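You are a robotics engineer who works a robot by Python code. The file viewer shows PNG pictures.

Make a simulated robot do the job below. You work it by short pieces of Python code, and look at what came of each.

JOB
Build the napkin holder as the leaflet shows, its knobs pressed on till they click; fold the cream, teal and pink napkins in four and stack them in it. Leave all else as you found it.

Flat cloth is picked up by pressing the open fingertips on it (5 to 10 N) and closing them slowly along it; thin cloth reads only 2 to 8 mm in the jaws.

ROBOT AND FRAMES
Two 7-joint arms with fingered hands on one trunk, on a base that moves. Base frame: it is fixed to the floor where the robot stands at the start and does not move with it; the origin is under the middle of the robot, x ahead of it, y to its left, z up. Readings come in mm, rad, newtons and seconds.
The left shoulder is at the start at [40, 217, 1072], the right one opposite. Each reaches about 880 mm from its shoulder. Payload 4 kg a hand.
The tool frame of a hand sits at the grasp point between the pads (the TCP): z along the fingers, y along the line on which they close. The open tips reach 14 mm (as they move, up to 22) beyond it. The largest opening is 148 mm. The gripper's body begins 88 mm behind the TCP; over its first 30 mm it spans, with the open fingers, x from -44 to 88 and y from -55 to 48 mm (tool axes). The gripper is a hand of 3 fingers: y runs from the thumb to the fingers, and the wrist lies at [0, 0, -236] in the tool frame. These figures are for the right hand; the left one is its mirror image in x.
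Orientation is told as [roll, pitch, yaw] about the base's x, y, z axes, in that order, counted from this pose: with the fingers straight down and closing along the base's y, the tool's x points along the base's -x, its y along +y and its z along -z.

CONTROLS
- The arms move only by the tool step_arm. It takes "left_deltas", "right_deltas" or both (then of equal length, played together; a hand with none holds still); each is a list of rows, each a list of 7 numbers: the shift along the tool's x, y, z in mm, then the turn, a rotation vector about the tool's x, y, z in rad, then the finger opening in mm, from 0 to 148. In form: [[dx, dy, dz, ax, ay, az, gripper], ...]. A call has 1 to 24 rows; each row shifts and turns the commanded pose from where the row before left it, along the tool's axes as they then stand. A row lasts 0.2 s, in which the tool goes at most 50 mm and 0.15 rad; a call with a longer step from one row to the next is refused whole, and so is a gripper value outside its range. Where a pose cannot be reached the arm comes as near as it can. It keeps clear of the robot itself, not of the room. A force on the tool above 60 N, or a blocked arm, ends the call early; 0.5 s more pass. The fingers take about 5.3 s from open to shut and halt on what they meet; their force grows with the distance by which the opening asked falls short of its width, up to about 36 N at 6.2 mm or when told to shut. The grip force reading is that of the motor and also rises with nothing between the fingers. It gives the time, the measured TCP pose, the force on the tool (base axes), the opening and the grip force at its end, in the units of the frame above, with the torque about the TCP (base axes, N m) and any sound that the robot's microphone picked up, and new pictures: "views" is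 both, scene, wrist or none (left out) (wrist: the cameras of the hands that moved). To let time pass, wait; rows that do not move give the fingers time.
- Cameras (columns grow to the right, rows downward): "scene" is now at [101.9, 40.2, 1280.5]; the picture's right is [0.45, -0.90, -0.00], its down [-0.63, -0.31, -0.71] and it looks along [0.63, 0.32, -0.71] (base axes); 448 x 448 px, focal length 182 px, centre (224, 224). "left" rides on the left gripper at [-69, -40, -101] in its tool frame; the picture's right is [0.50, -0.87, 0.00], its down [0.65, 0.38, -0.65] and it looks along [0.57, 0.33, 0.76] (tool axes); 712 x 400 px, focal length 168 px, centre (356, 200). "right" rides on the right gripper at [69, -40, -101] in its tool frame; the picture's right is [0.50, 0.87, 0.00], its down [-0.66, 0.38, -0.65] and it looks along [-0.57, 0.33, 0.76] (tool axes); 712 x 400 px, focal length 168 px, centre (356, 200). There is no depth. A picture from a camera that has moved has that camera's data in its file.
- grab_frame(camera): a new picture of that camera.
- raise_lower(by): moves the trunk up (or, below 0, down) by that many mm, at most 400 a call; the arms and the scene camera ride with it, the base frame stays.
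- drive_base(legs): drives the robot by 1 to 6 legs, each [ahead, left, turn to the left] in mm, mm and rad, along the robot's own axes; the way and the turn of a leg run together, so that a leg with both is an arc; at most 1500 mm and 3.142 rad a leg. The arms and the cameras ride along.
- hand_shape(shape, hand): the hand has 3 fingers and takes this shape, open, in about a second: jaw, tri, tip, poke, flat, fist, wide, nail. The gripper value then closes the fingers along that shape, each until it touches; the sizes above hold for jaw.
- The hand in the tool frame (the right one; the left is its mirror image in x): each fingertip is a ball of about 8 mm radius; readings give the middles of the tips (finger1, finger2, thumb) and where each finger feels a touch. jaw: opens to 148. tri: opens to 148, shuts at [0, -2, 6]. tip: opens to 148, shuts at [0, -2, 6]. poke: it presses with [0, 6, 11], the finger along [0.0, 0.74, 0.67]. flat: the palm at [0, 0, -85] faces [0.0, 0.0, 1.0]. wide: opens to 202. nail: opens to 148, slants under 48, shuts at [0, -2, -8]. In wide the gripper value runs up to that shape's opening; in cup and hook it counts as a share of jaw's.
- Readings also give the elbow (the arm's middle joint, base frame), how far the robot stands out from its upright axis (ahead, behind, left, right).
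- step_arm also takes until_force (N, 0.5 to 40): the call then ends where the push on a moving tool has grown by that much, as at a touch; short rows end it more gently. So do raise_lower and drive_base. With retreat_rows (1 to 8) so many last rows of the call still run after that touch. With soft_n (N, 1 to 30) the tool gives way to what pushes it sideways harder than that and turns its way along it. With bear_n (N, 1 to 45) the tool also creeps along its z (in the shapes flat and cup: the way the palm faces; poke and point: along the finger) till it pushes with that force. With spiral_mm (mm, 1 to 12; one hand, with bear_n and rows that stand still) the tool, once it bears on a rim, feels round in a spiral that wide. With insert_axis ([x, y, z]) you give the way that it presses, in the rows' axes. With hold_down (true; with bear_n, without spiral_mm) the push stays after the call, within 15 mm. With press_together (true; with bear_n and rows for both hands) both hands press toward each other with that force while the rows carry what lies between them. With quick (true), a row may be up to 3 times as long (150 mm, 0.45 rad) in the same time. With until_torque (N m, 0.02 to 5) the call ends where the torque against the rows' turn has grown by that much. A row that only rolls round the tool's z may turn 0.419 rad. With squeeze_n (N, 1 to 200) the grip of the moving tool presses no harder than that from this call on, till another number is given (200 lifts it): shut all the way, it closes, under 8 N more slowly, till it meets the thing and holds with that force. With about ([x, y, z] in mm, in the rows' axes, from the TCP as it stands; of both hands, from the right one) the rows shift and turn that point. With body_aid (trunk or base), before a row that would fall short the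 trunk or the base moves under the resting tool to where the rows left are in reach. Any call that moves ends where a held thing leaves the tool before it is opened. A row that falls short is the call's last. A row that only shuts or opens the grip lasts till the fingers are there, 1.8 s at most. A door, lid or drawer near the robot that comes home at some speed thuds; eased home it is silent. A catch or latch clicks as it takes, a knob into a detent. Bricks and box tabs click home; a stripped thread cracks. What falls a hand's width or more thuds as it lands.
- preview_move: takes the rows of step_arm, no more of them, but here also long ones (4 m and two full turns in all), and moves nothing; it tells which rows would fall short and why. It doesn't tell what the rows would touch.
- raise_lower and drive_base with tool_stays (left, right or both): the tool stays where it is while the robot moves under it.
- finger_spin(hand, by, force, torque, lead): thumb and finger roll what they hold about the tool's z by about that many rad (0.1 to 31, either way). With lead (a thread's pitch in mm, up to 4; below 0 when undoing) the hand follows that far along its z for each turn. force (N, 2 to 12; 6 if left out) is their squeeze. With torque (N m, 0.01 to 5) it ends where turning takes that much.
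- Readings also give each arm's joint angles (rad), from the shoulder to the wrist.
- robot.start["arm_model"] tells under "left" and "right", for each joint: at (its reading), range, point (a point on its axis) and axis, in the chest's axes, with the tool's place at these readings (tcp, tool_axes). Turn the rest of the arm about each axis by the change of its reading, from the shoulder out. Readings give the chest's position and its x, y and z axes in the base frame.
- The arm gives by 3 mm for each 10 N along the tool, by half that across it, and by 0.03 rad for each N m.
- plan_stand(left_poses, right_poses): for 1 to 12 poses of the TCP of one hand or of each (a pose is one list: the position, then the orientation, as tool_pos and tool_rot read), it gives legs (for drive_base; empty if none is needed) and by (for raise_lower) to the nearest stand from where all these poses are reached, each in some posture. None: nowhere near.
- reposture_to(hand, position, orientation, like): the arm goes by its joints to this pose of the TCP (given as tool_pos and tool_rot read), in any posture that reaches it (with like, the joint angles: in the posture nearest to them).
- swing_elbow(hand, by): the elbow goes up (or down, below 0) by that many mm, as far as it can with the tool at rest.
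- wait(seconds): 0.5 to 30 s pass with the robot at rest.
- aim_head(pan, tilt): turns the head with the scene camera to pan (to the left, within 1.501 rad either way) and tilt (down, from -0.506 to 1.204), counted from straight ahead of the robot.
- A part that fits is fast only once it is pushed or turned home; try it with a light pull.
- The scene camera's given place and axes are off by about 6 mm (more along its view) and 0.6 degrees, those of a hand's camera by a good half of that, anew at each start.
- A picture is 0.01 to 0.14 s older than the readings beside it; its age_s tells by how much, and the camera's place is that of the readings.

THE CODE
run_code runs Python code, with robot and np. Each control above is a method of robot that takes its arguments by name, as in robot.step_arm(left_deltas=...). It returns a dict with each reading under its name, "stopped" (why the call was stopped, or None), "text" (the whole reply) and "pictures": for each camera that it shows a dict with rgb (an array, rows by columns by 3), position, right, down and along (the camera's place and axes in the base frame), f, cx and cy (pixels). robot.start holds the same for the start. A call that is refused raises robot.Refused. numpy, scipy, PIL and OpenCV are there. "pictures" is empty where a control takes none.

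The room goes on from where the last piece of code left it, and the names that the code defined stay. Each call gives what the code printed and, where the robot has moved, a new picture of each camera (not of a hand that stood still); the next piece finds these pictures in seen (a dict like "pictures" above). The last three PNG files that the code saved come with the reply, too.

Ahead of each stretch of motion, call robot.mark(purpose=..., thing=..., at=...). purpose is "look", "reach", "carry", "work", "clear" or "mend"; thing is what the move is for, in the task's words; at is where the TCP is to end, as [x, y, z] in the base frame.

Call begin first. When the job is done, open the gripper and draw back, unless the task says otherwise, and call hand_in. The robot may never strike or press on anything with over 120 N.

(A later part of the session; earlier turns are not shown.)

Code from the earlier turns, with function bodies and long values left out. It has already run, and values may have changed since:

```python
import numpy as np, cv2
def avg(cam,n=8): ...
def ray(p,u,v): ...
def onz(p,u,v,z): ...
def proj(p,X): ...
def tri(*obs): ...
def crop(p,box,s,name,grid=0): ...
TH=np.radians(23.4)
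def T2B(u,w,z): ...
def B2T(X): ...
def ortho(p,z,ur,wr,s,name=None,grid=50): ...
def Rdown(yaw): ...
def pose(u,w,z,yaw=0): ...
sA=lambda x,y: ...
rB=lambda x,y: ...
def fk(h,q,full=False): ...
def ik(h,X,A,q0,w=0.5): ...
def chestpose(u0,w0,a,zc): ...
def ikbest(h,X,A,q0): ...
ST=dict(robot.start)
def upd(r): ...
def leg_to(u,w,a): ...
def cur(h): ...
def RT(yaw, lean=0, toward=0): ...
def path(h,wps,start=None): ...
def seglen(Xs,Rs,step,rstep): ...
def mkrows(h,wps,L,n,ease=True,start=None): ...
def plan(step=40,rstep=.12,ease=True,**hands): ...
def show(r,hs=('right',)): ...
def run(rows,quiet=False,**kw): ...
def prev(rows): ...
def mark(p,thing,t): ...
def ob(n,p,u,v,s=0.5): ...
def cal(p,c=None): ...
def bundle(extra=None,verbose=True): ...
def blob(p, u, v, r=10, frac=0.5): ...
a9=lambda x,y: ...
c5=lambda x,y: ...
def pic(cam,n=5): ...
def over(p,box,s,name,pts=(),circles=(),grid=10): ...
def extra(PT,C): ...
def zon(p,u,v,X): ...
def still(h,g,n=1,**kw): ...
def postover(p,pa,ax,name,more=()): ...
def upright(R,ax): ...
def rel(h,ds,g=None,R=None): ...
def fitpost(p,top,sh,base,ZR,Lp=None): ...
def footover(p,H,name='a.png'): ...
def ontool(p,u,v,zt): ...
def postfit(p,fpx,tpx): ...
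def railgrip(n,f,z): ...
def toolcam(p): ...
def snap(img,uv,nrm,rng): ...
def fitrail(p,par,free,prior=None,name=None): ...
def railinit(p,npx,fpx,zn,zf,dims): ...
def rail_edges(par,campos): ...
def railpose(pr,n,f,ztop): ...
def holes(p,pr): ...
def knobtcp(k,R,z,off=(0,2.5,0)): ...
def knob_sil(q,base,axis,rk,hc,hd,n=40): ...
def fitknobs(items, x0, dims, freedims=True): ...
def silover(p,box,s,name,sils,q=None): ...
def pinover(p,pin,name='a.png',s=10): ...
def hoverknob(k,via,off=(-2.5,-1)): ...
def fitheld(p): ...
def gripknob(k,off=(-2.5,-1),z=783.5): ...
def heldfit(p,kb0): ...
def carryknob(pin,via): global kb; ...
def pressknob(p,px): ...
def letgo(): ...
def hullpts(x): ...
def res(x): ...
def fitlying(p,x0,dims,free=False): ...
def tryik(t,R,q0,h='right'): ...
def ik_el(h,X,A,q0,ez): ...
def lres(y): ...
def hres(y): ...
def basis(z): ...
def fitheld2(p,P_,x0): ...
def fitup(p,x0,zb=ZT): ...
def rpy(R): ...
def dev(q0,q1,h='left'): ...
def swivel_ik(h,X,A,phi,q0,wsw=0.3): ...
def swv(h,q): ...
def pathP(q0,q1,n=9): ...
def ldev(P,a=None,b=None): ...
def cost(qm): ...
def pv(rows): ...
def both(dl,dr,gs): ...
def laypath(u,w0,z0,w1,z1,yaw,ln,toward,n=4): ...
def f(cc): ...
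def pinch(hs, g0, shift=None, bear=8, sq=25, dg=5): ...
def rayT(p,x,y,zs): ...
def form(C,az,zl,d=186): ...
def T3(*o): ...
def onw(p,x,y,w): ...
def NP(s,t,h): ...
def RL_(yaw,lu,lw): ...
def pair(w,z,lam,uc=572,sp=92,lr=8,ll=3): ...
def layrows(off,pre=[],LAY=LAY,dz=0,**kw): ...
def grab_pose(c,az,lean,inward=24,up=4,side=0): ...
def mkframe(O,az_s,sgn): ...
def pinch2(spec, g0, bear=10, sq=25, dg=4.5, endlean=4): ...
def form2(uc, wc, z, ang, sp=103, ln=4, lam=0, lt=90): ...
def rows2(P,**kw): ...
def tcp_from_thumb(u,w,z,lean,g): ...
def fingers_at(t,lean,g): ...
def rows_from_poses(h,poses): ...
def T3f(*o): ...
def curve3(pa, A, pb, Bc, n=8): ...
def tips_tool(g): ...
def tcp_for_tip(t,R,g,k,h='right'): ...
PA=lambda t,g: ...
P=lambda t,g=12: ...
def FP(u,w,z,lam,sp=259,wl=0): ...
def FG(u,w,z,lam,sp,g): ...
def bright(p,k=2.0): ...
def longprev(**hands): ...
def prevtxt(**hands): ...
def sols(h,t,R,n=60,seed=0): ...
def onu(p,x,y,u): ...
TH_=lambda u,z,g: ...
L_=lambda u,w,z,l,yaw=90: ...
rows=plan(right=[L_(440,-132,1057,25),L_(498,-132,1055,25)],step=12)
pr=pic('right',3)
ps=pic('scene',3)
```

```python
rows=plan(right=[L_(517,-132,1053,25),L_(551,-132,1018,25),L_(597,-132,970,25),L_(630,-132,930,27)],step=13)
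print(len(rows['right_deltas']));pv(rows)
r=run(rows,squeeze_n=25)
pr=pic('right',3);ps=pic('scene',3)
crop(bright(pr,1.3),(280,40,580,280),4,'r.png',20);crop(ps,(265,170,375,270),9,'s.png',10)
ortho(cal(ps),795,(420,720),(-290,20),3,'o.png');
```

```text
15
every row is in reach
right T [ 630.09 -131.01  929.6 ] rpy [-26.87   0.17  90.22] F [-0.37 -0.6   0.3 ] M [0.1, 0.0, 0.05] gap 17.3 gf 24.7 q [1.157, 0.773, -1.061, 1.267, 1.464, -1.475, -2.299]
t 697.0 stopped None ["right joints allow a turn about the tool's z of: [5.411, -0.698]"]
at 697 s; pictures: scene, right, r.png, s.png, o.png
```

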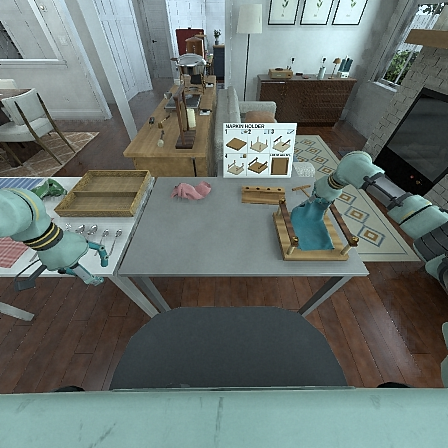

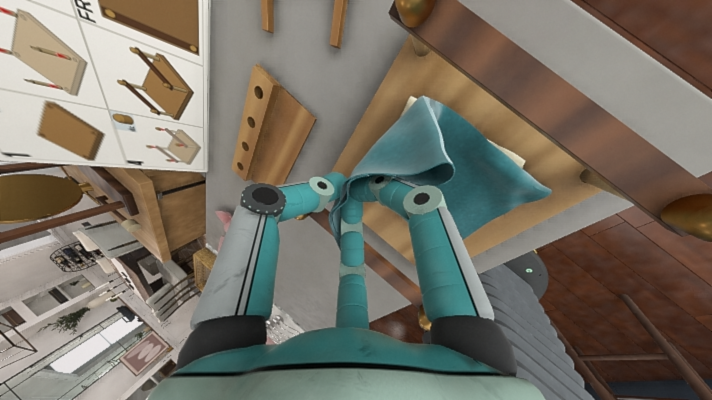

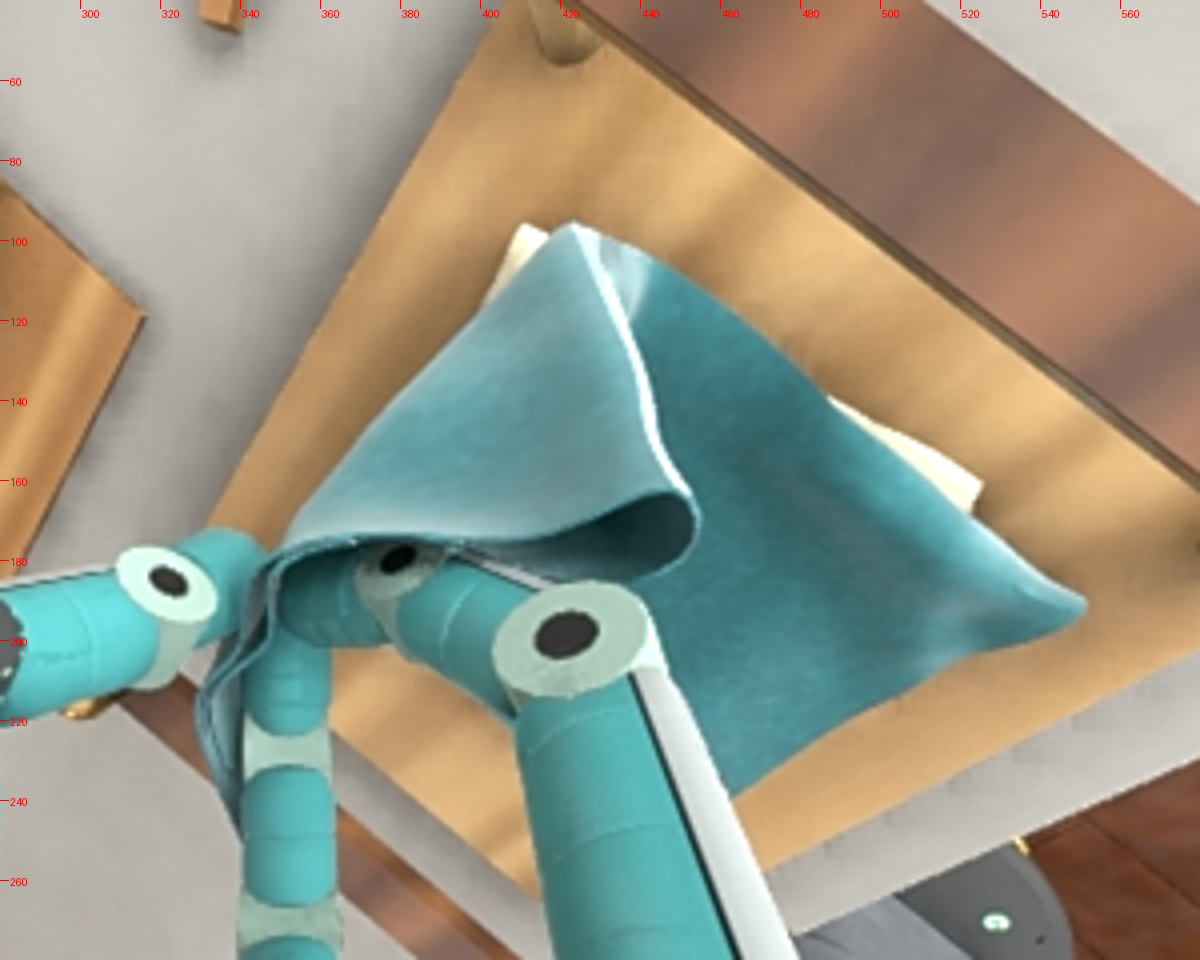

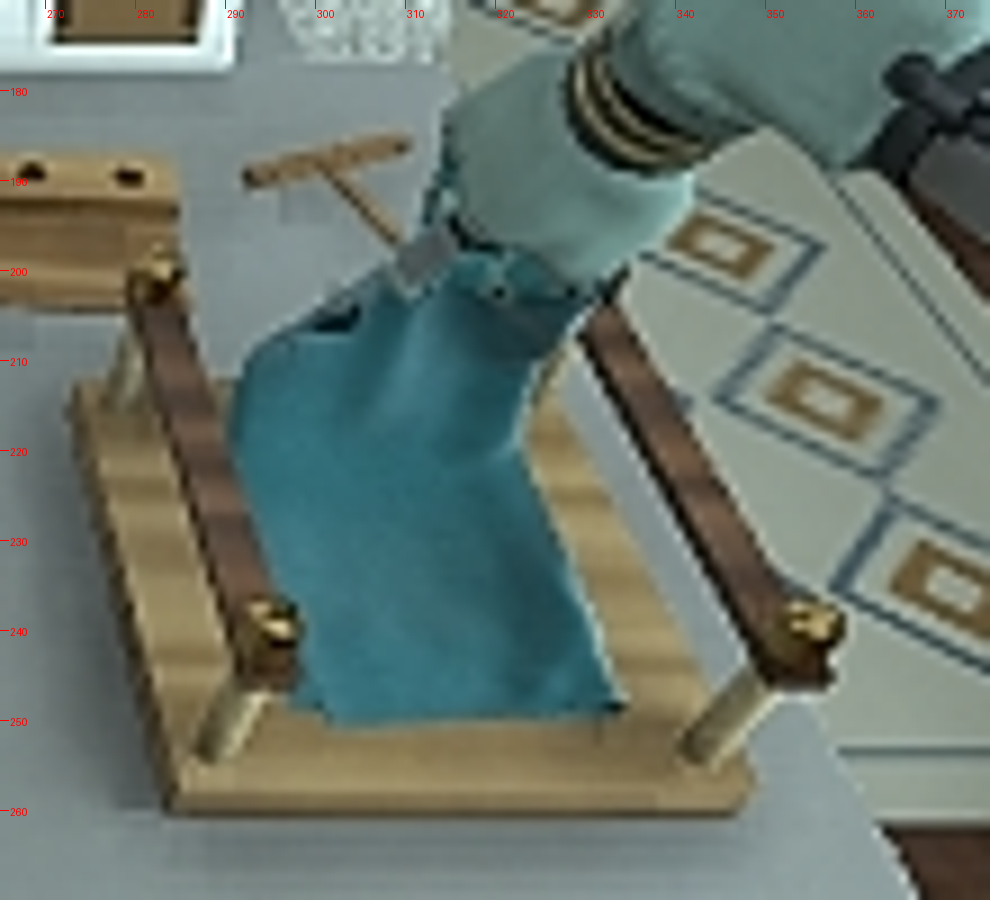

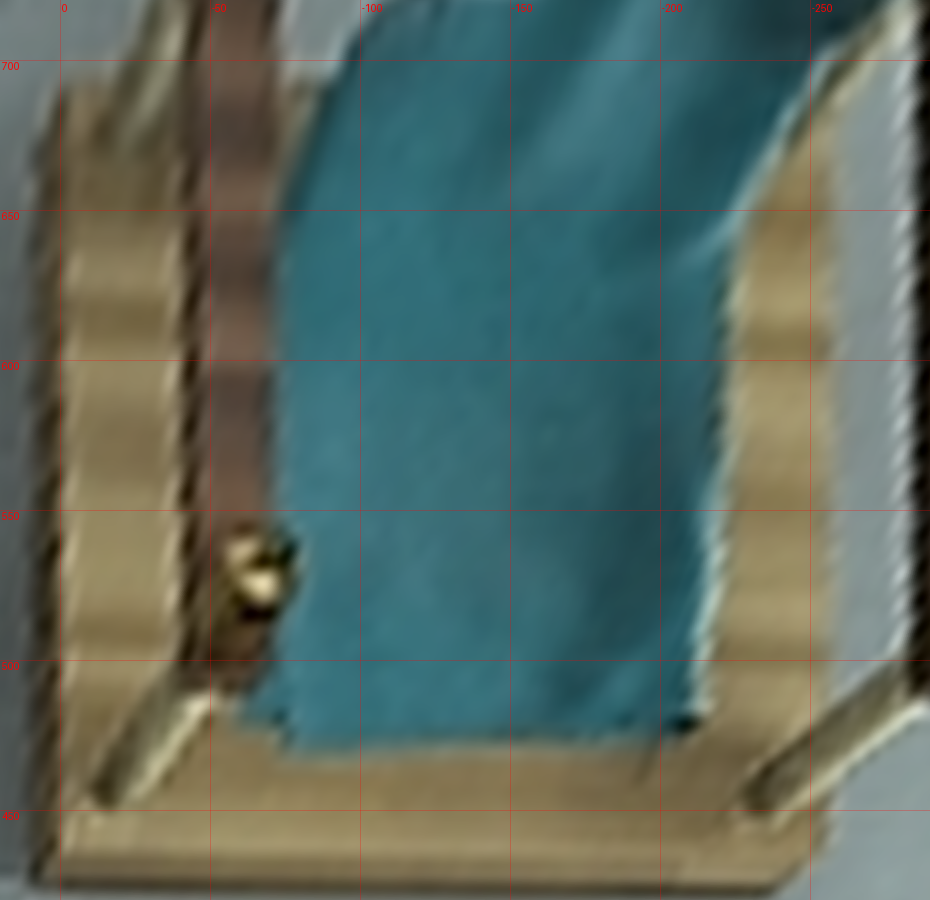

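```python
rows=plan(right=[L_(700,-133,928,34)],step=10)
print(len(rows['right_deltas']));pv(rows)
r=run(rows,squeeze_n=25)
pr=pic('right',3);ps=pic('scene',3)
crop(bright(pr,1.3),(320,60,620,300),4,'r.png',20)
ortho(cal(ps),795,(420,720),(-290,20),3,'o.png');ortho(cal(pr),797,(420,720),(-290,20),3,'o2.png');
```

```text
7
every row is in reach
right T [ 700.62 -133.21  928.6 ] rpy [-33.98   0.    89.99] F [-0.46 -0.56  0.2 ] M [0.07, 0.0, 0.05] gap 17.3 gf 24.9 q [1.192, 0.618, -1.019, 0.939, 1.335, -1.241, -2.546]
t 698.9 stopped None ["right joints allow a turn about the tool's z of: [5.76, -0.349]"]
at 700 s; pictures: scene, right, r.png, o.png, o2.png
```

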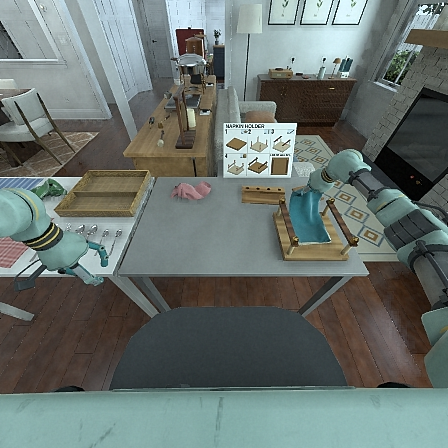

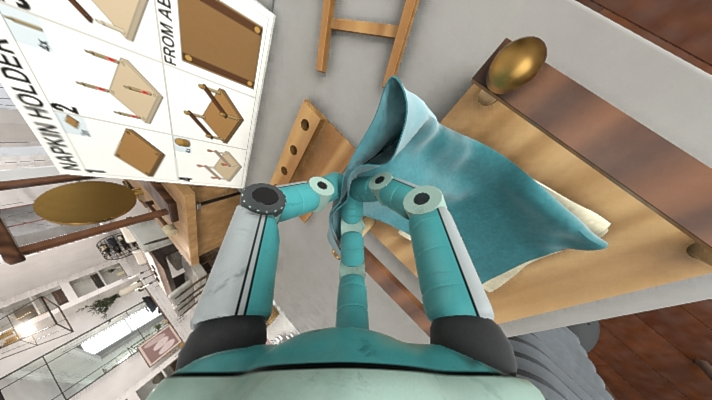

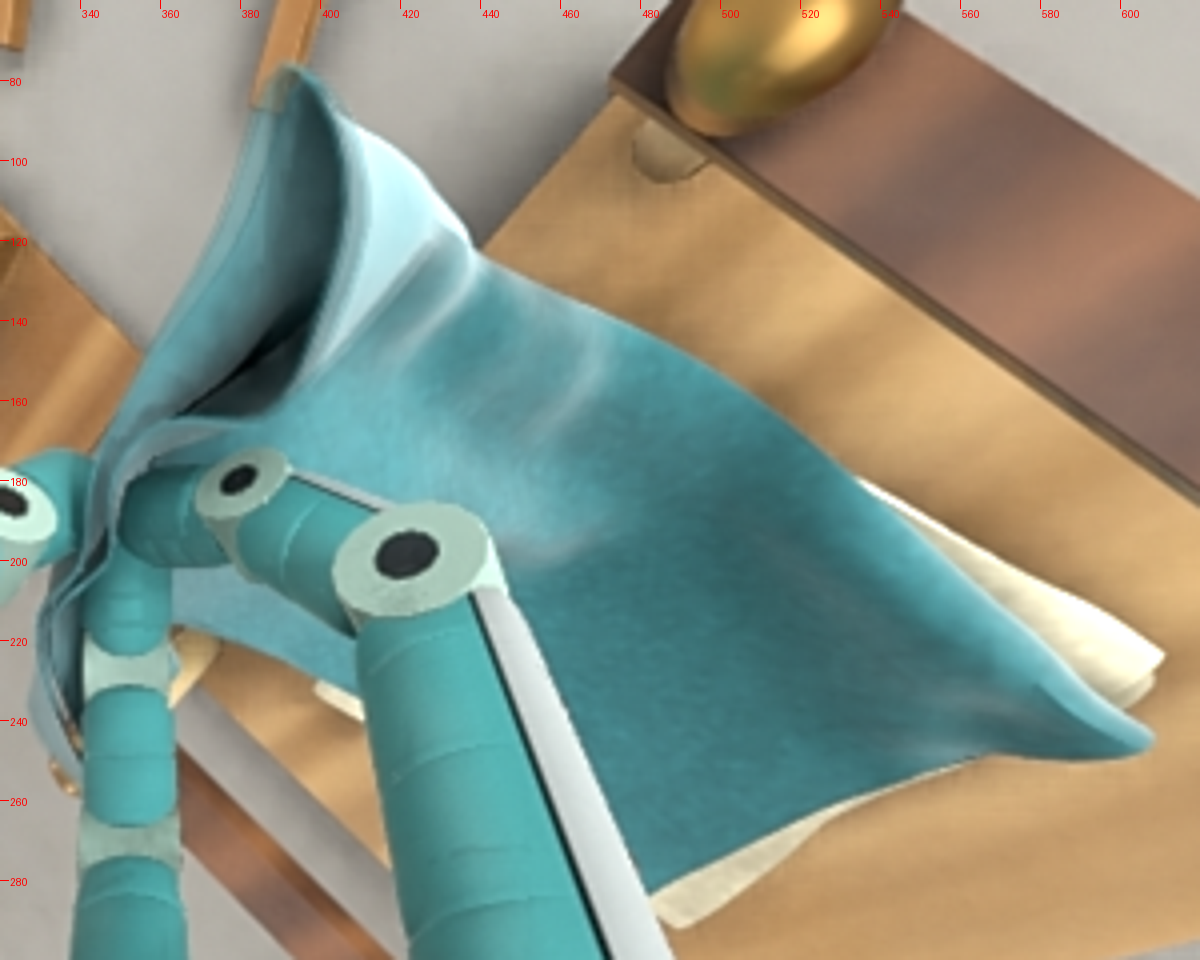

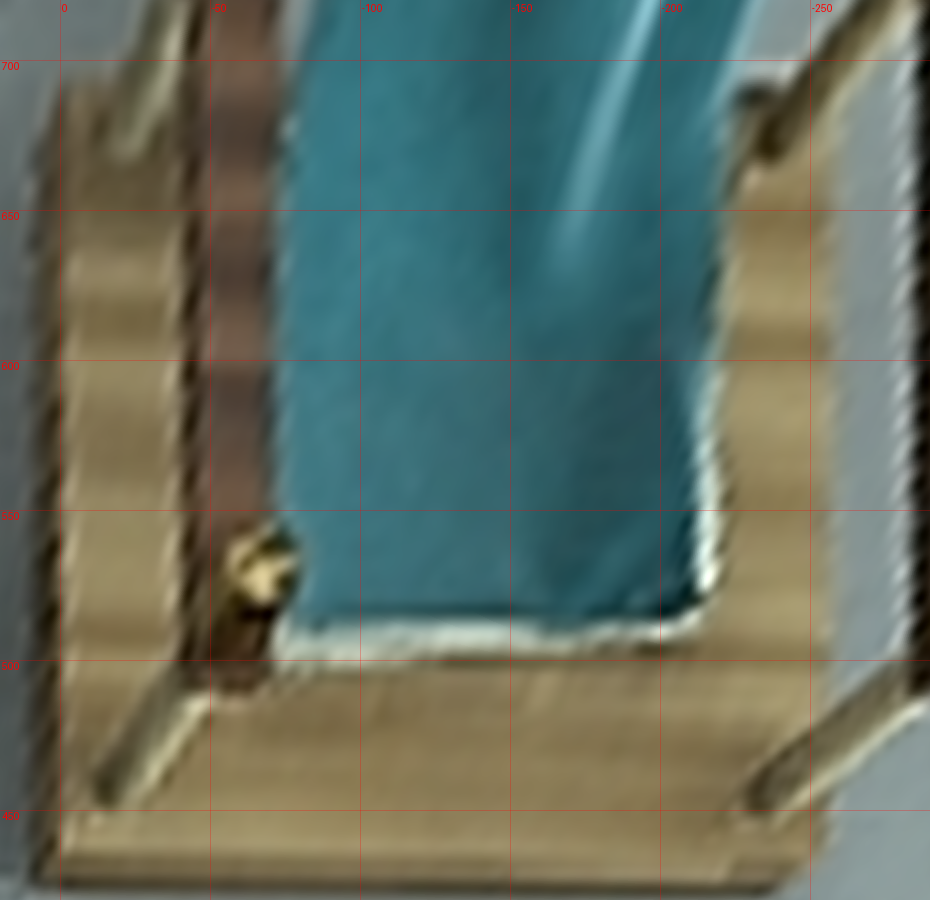

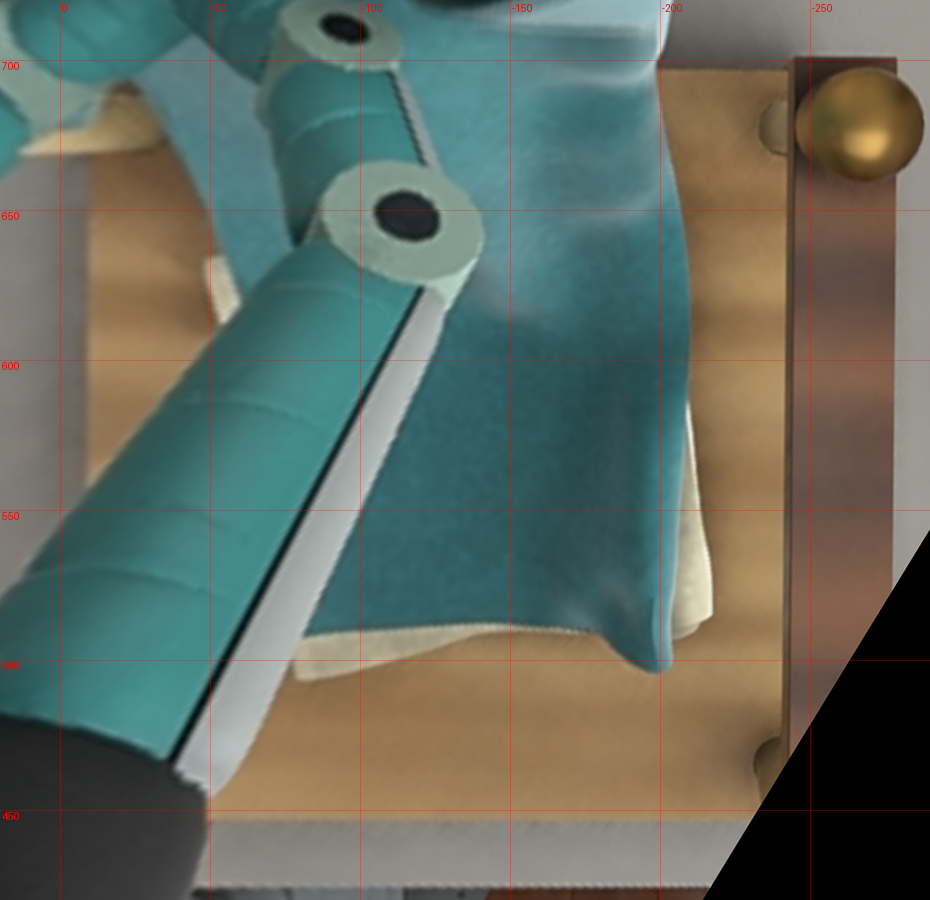

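```python
mark('work','teal napkin',(536,-133,828))
rows=plan(right=[L_(668,-133,918,35),L_(625,-133,908,39),L_(585,-133,882,45),L_(556,-133,848,50)],step=12)
print(len(rows['right_deltas']));pv(rows)
r=run(rows,squeeze_n=25)
pr=pic('right',3);ps=pic('scene',3)
crop(bright(pr,1.3),(260,0,600,280),4,'r.png',20);crop(ps,(265,180,375,280),9,'s.png',10)
ortho(cal(pr),803,(420,720),(-290,20),3,'o2.png');
```

```text
15
every row is in reach
right T [ 555.15 -133.23  847.3 ] rpy [-50.02   0.    89.93] F [ 0.58 -0.68  1.1 ] M [-0.01, 0.23, 0.1] gap 17.3 gf 25.5 q [0.623, 0.993, -0.949, 1.731, 0.63, -0.911, -1.951]
t 703.0 stopped None ["right joints allow a turn about the tool's z of: [5.934, -2.269]"]
at 703 s; pictures: scene, right, r.png, s.png, o2.png
```

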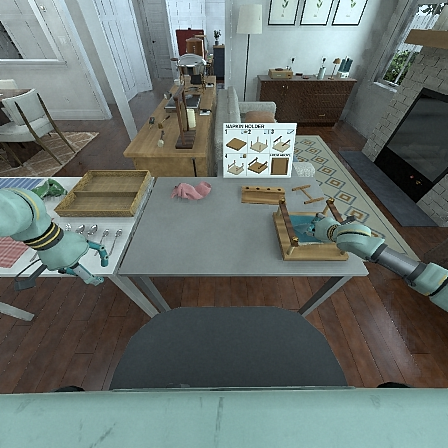

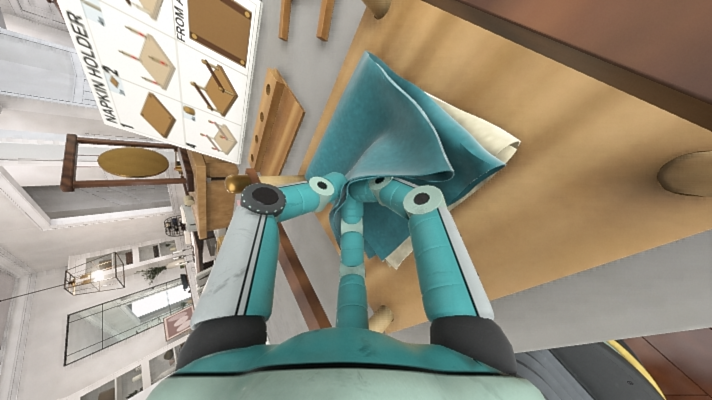

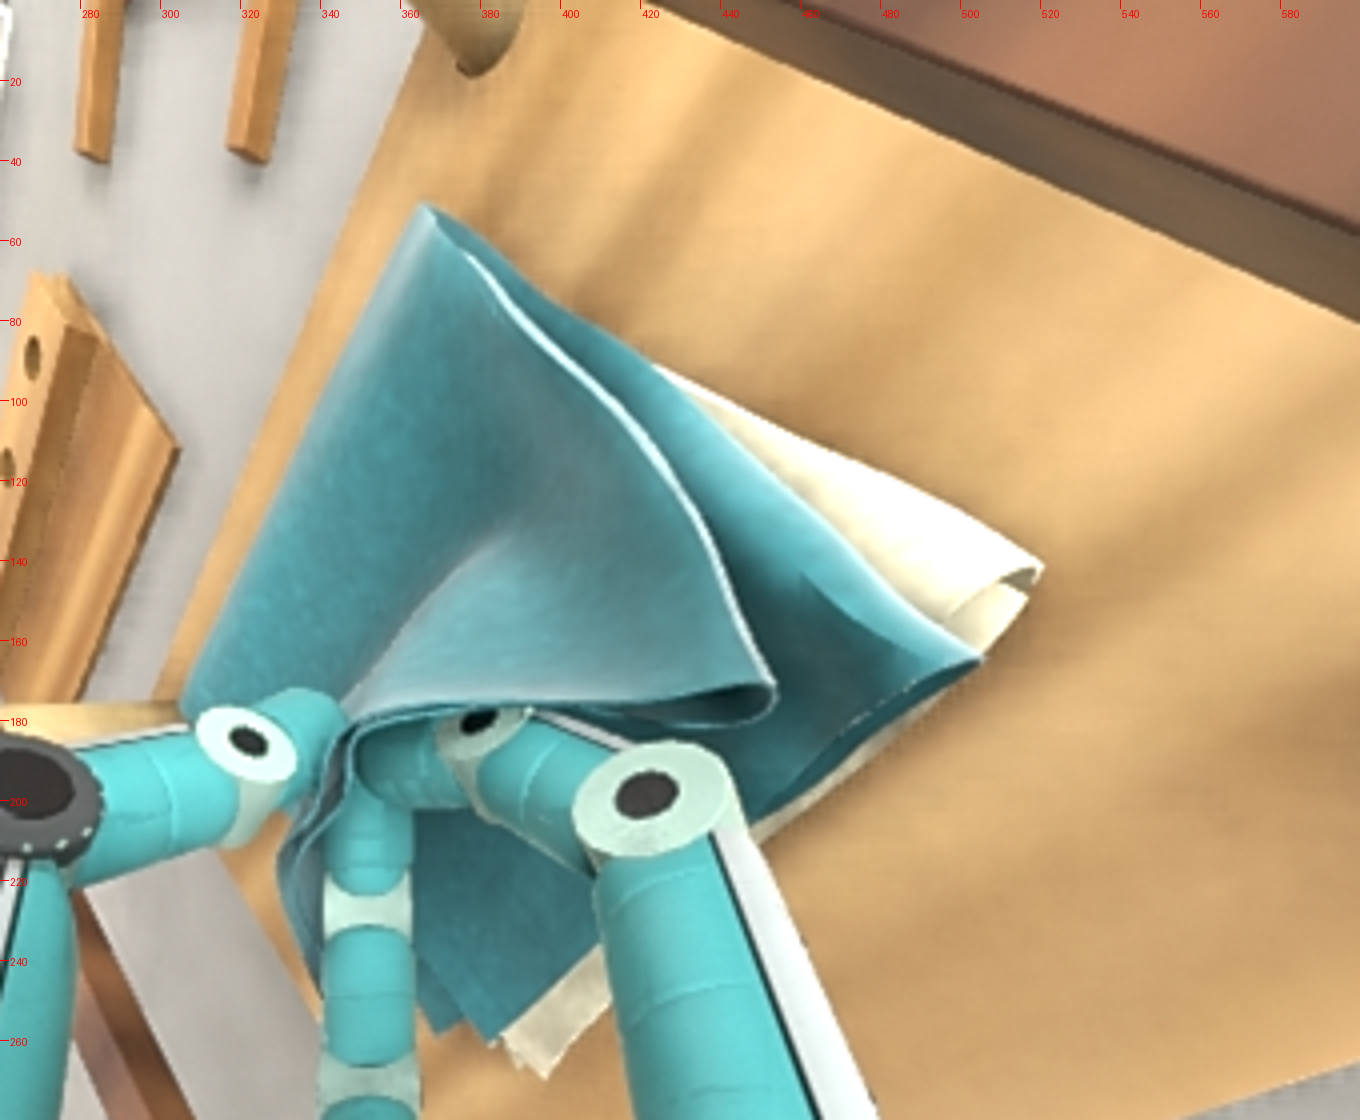

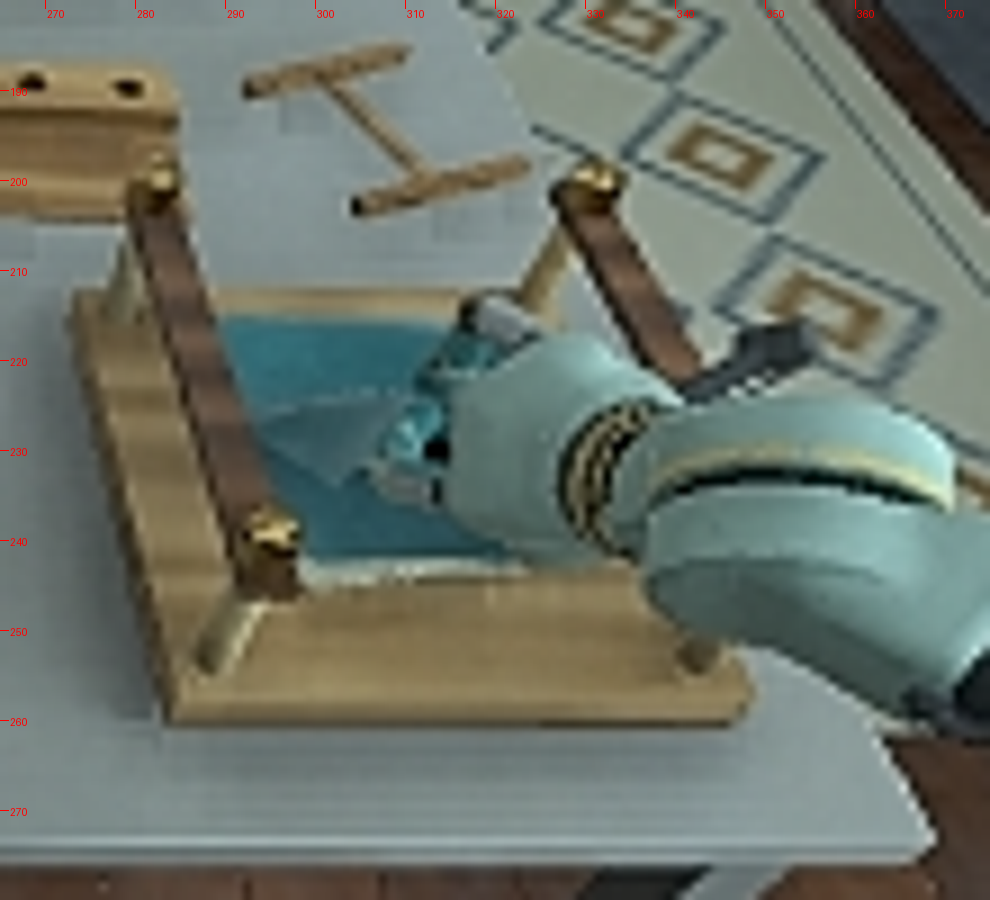

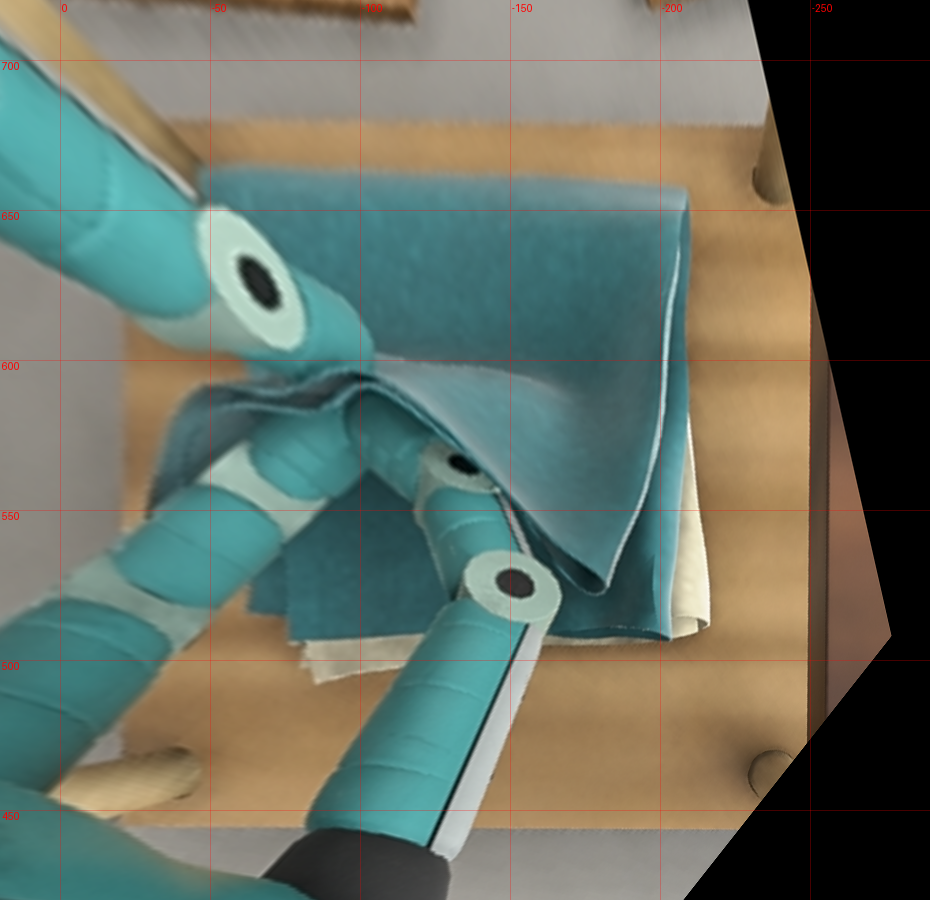

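```python
r=run(plan(right=[L_(538,-135,827,52)],step=7),squeeze_n=25,until_force=5,quiet=True)
mark('clear','teal napkin',(470,-130,930))
r=still('right',24,quiet=True)
pa=pic('right',2)
G_=lambda u,w,z,l,g:((u,w,z),RL_(90,l,0),g)
r=run(plan(right=[G_(515,-135,827,52,24),G_(492,-135,832,52,24),G_(478,-132,870,46,30),G_(478,-125,940,32,36)],step=14))
pr=pic('right',3);ps=pic('scene',3)
crop(bright(pa,1.3),(260,0,600,280),3,'a.png',20);crop(bright(pr,1.3),(240,0,480,220),5,'r.png',20)
ortho(cal(bright(pr,1.3)),806,(420,720),(-290,20),3,'o2.png');
```

```text
right T [ 477.42 -125.75  939.9 ] rpy [-32.2   -0.29  89.99] F [-0.23 -0.77  0.2 ] M [0.1, 0.03, 0.04] gap 36.5 gf 0.1 q [0.866, 1.157, -0.949, 2.035, 1.344, -1.487, -1.88]
t 709.1 stopped None ["right joints allow a turn about the tool's z of: [4.887, -1.047]"]
at 709 s; pictures: scene, right, a.png, r.png, o2.png
```

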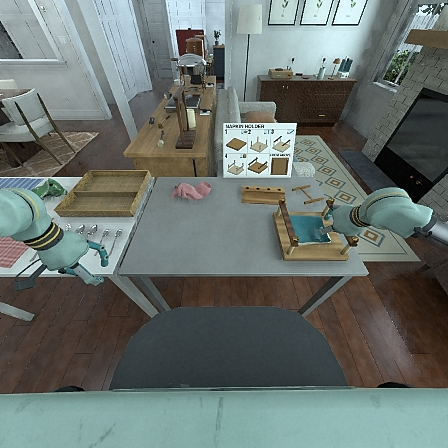

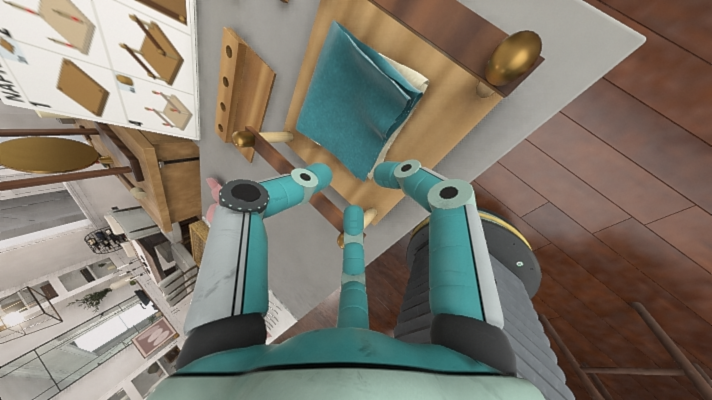

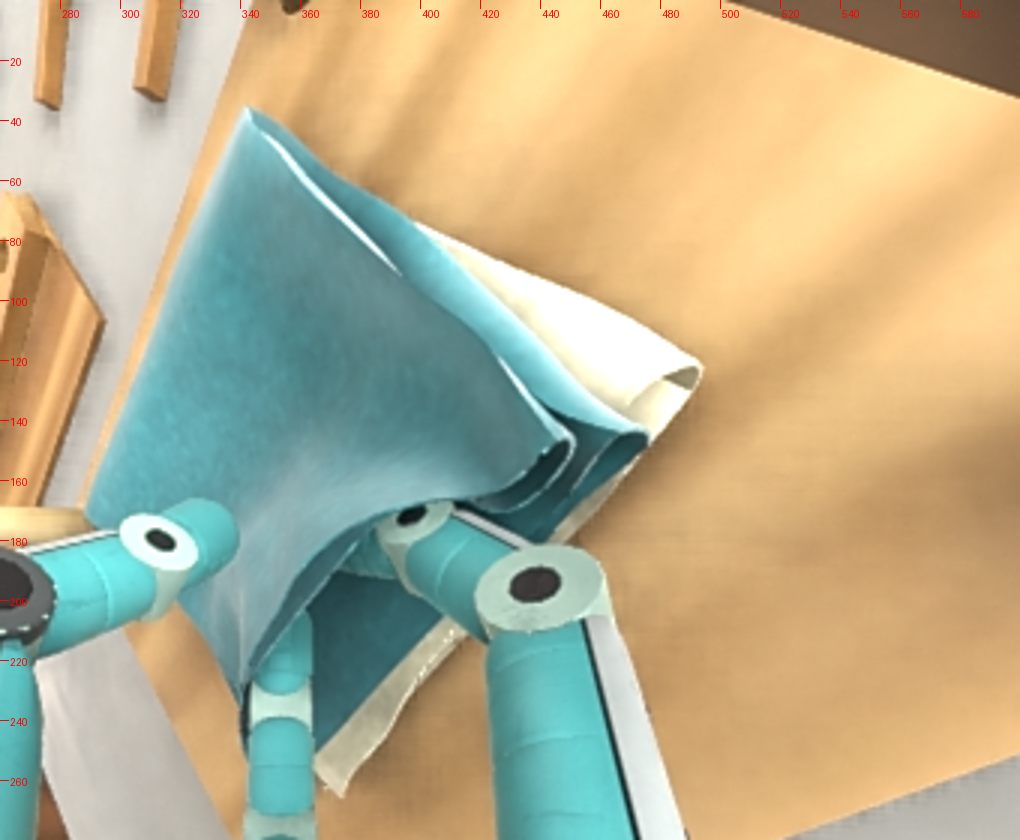

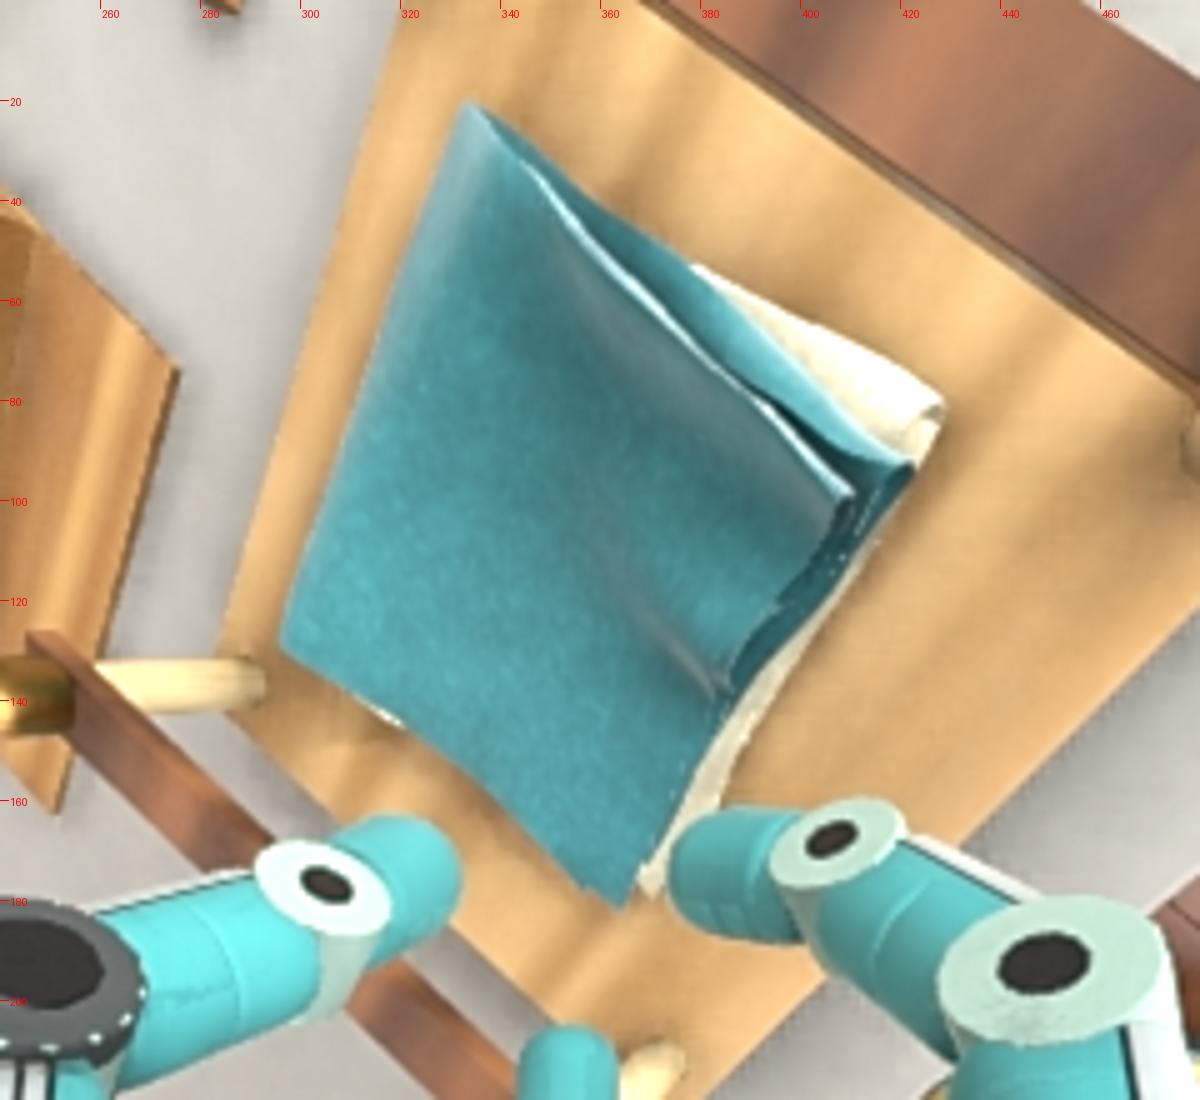

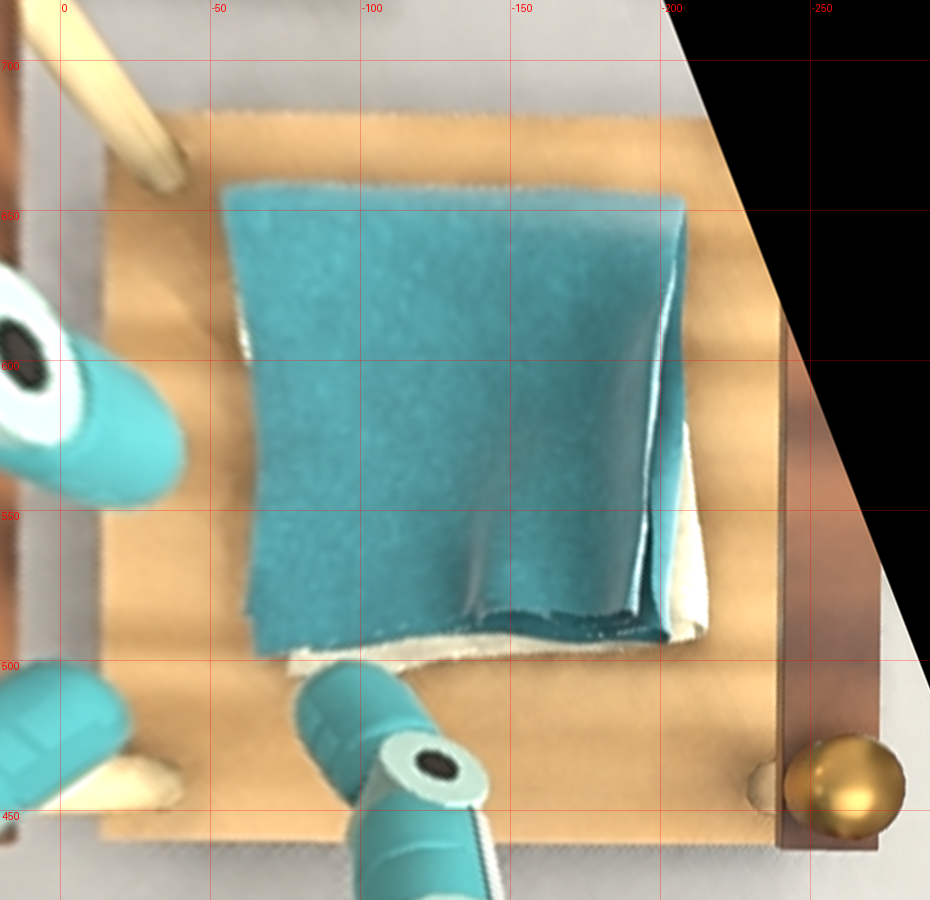

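```python
mark('reach','pink napkin',(700,520,950))
rows=plan(right=[((430,20,975),RL_(45,22,0),36),((400,110,980),RL_(0,15,0),36)],left=[((360,520,965),RL_(185,8,0),40),((440,450,960),RL_(180,22,0),40)],step=40);pv(rows)
print(len(rows['left_deltas']))
```

```text
every row is in reach
14
at 709 s; pictures: scene
```

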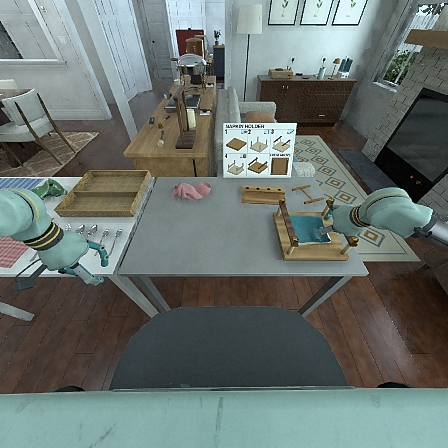

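```python
r=run(rows,quiet=True)
r=upd(robot.drive_base(legs=[leg_to(150,330,0)]));print(r['stopped'],B2T(np.r_[ST['robot x, y, heading'][:2],0]),ST['robot x, y, heading'][2]-TH)
for h in ['left','right']: print(h,B2T(cur(h)[0]),ST[h+'_joint angles'])
ps=pic('scene');pl=pic('left');pr=pic('right')
for p,n,k in [(ps,'s.png',1.1),(pl,'l.png',1.7),(pr,'r.png',1.1)]: ortho(cal(bright(p,k)),775,(780,1060),(280,600),3,n)
```

```text
None [154.09 328.63   0.  ] -0.0014070449666730989
left [639.31 540.67 960.4 ] [1.222, 0.834, -1.264, 2.187, 1.682, -1.986, 0.344]
right [599.89 200.55 980.2 ] [1.41, 0.62, -1.412, 2.196, 1.951, -2.094, 0.668]
at 715 s; pictures: scene, right, left, s.png, l.png, r.png
```

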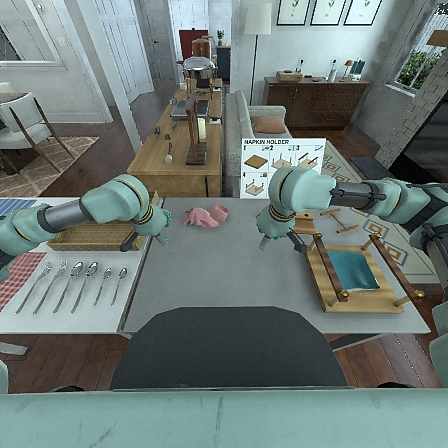

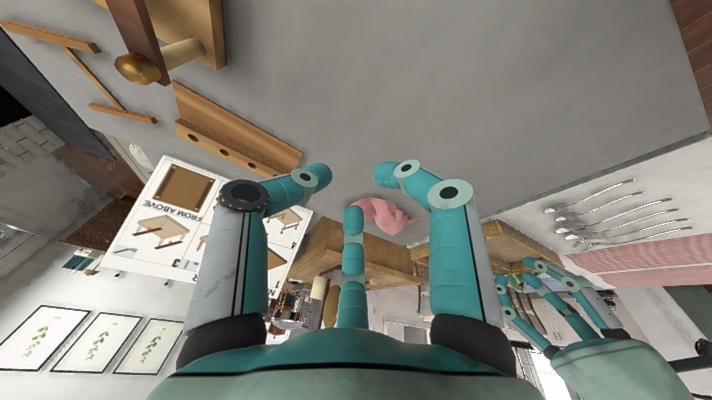

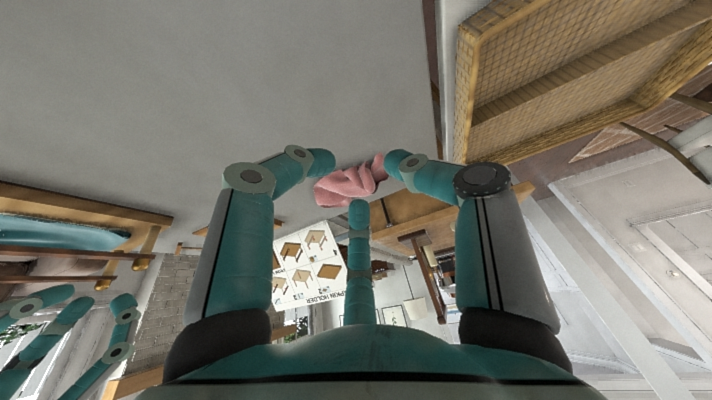

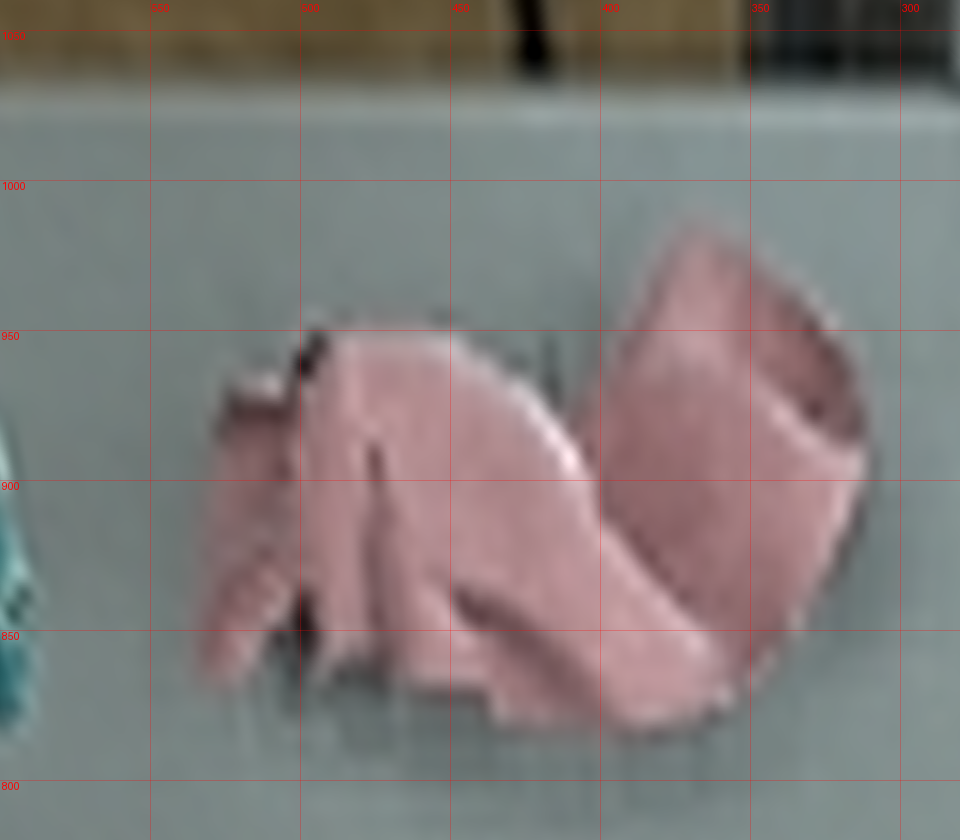

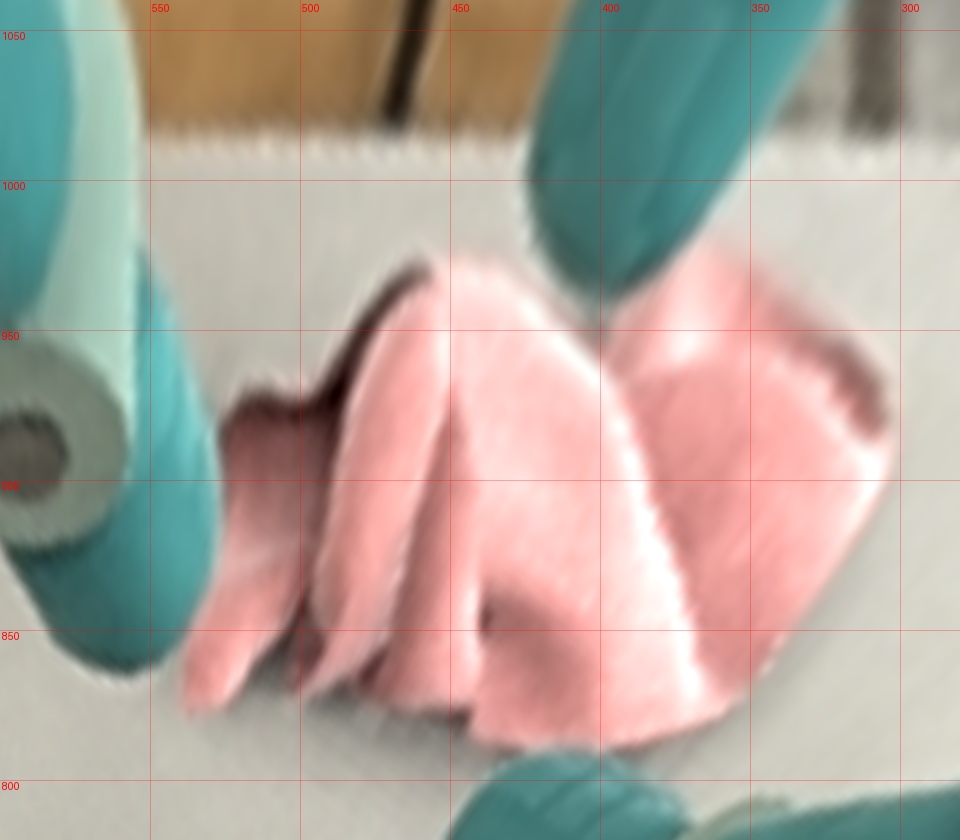

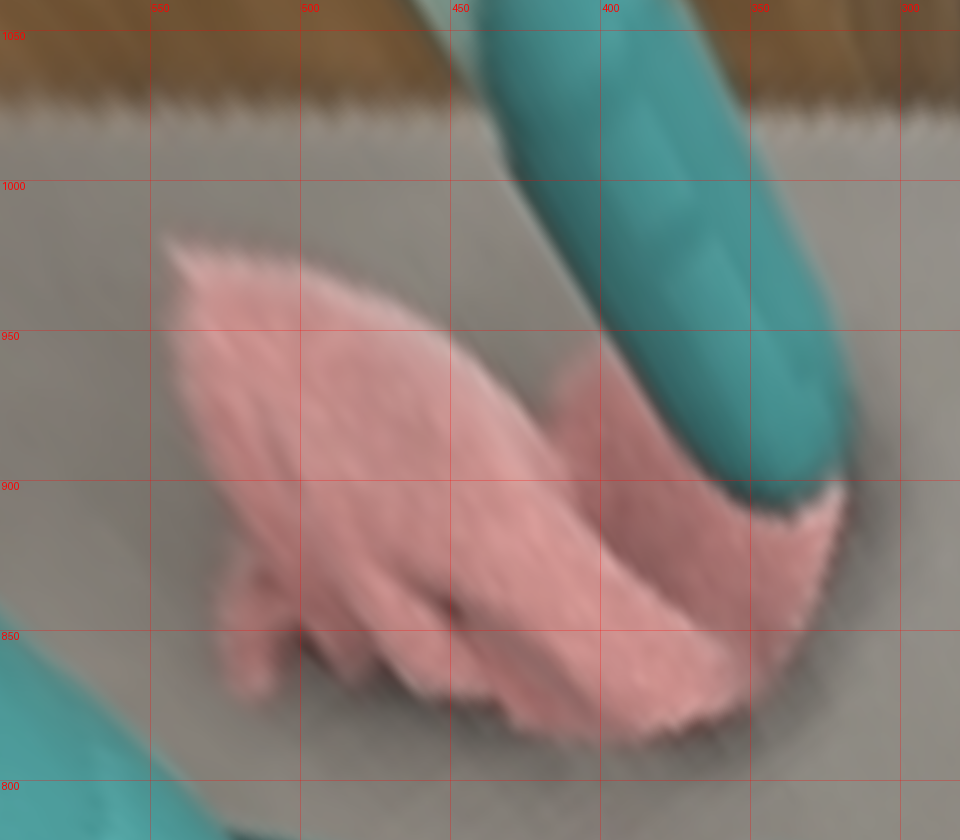

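```python
crop(bright(pl,1.7),(305,140,400,215),12,'l.png',10);crop(pr,(345,185,430,245),13,'r.png',10);crop(ps,(175,195,240,235),17,'s.png',5)
```

```text
at 715 s; pictures: l.png, r.png, s.png
```

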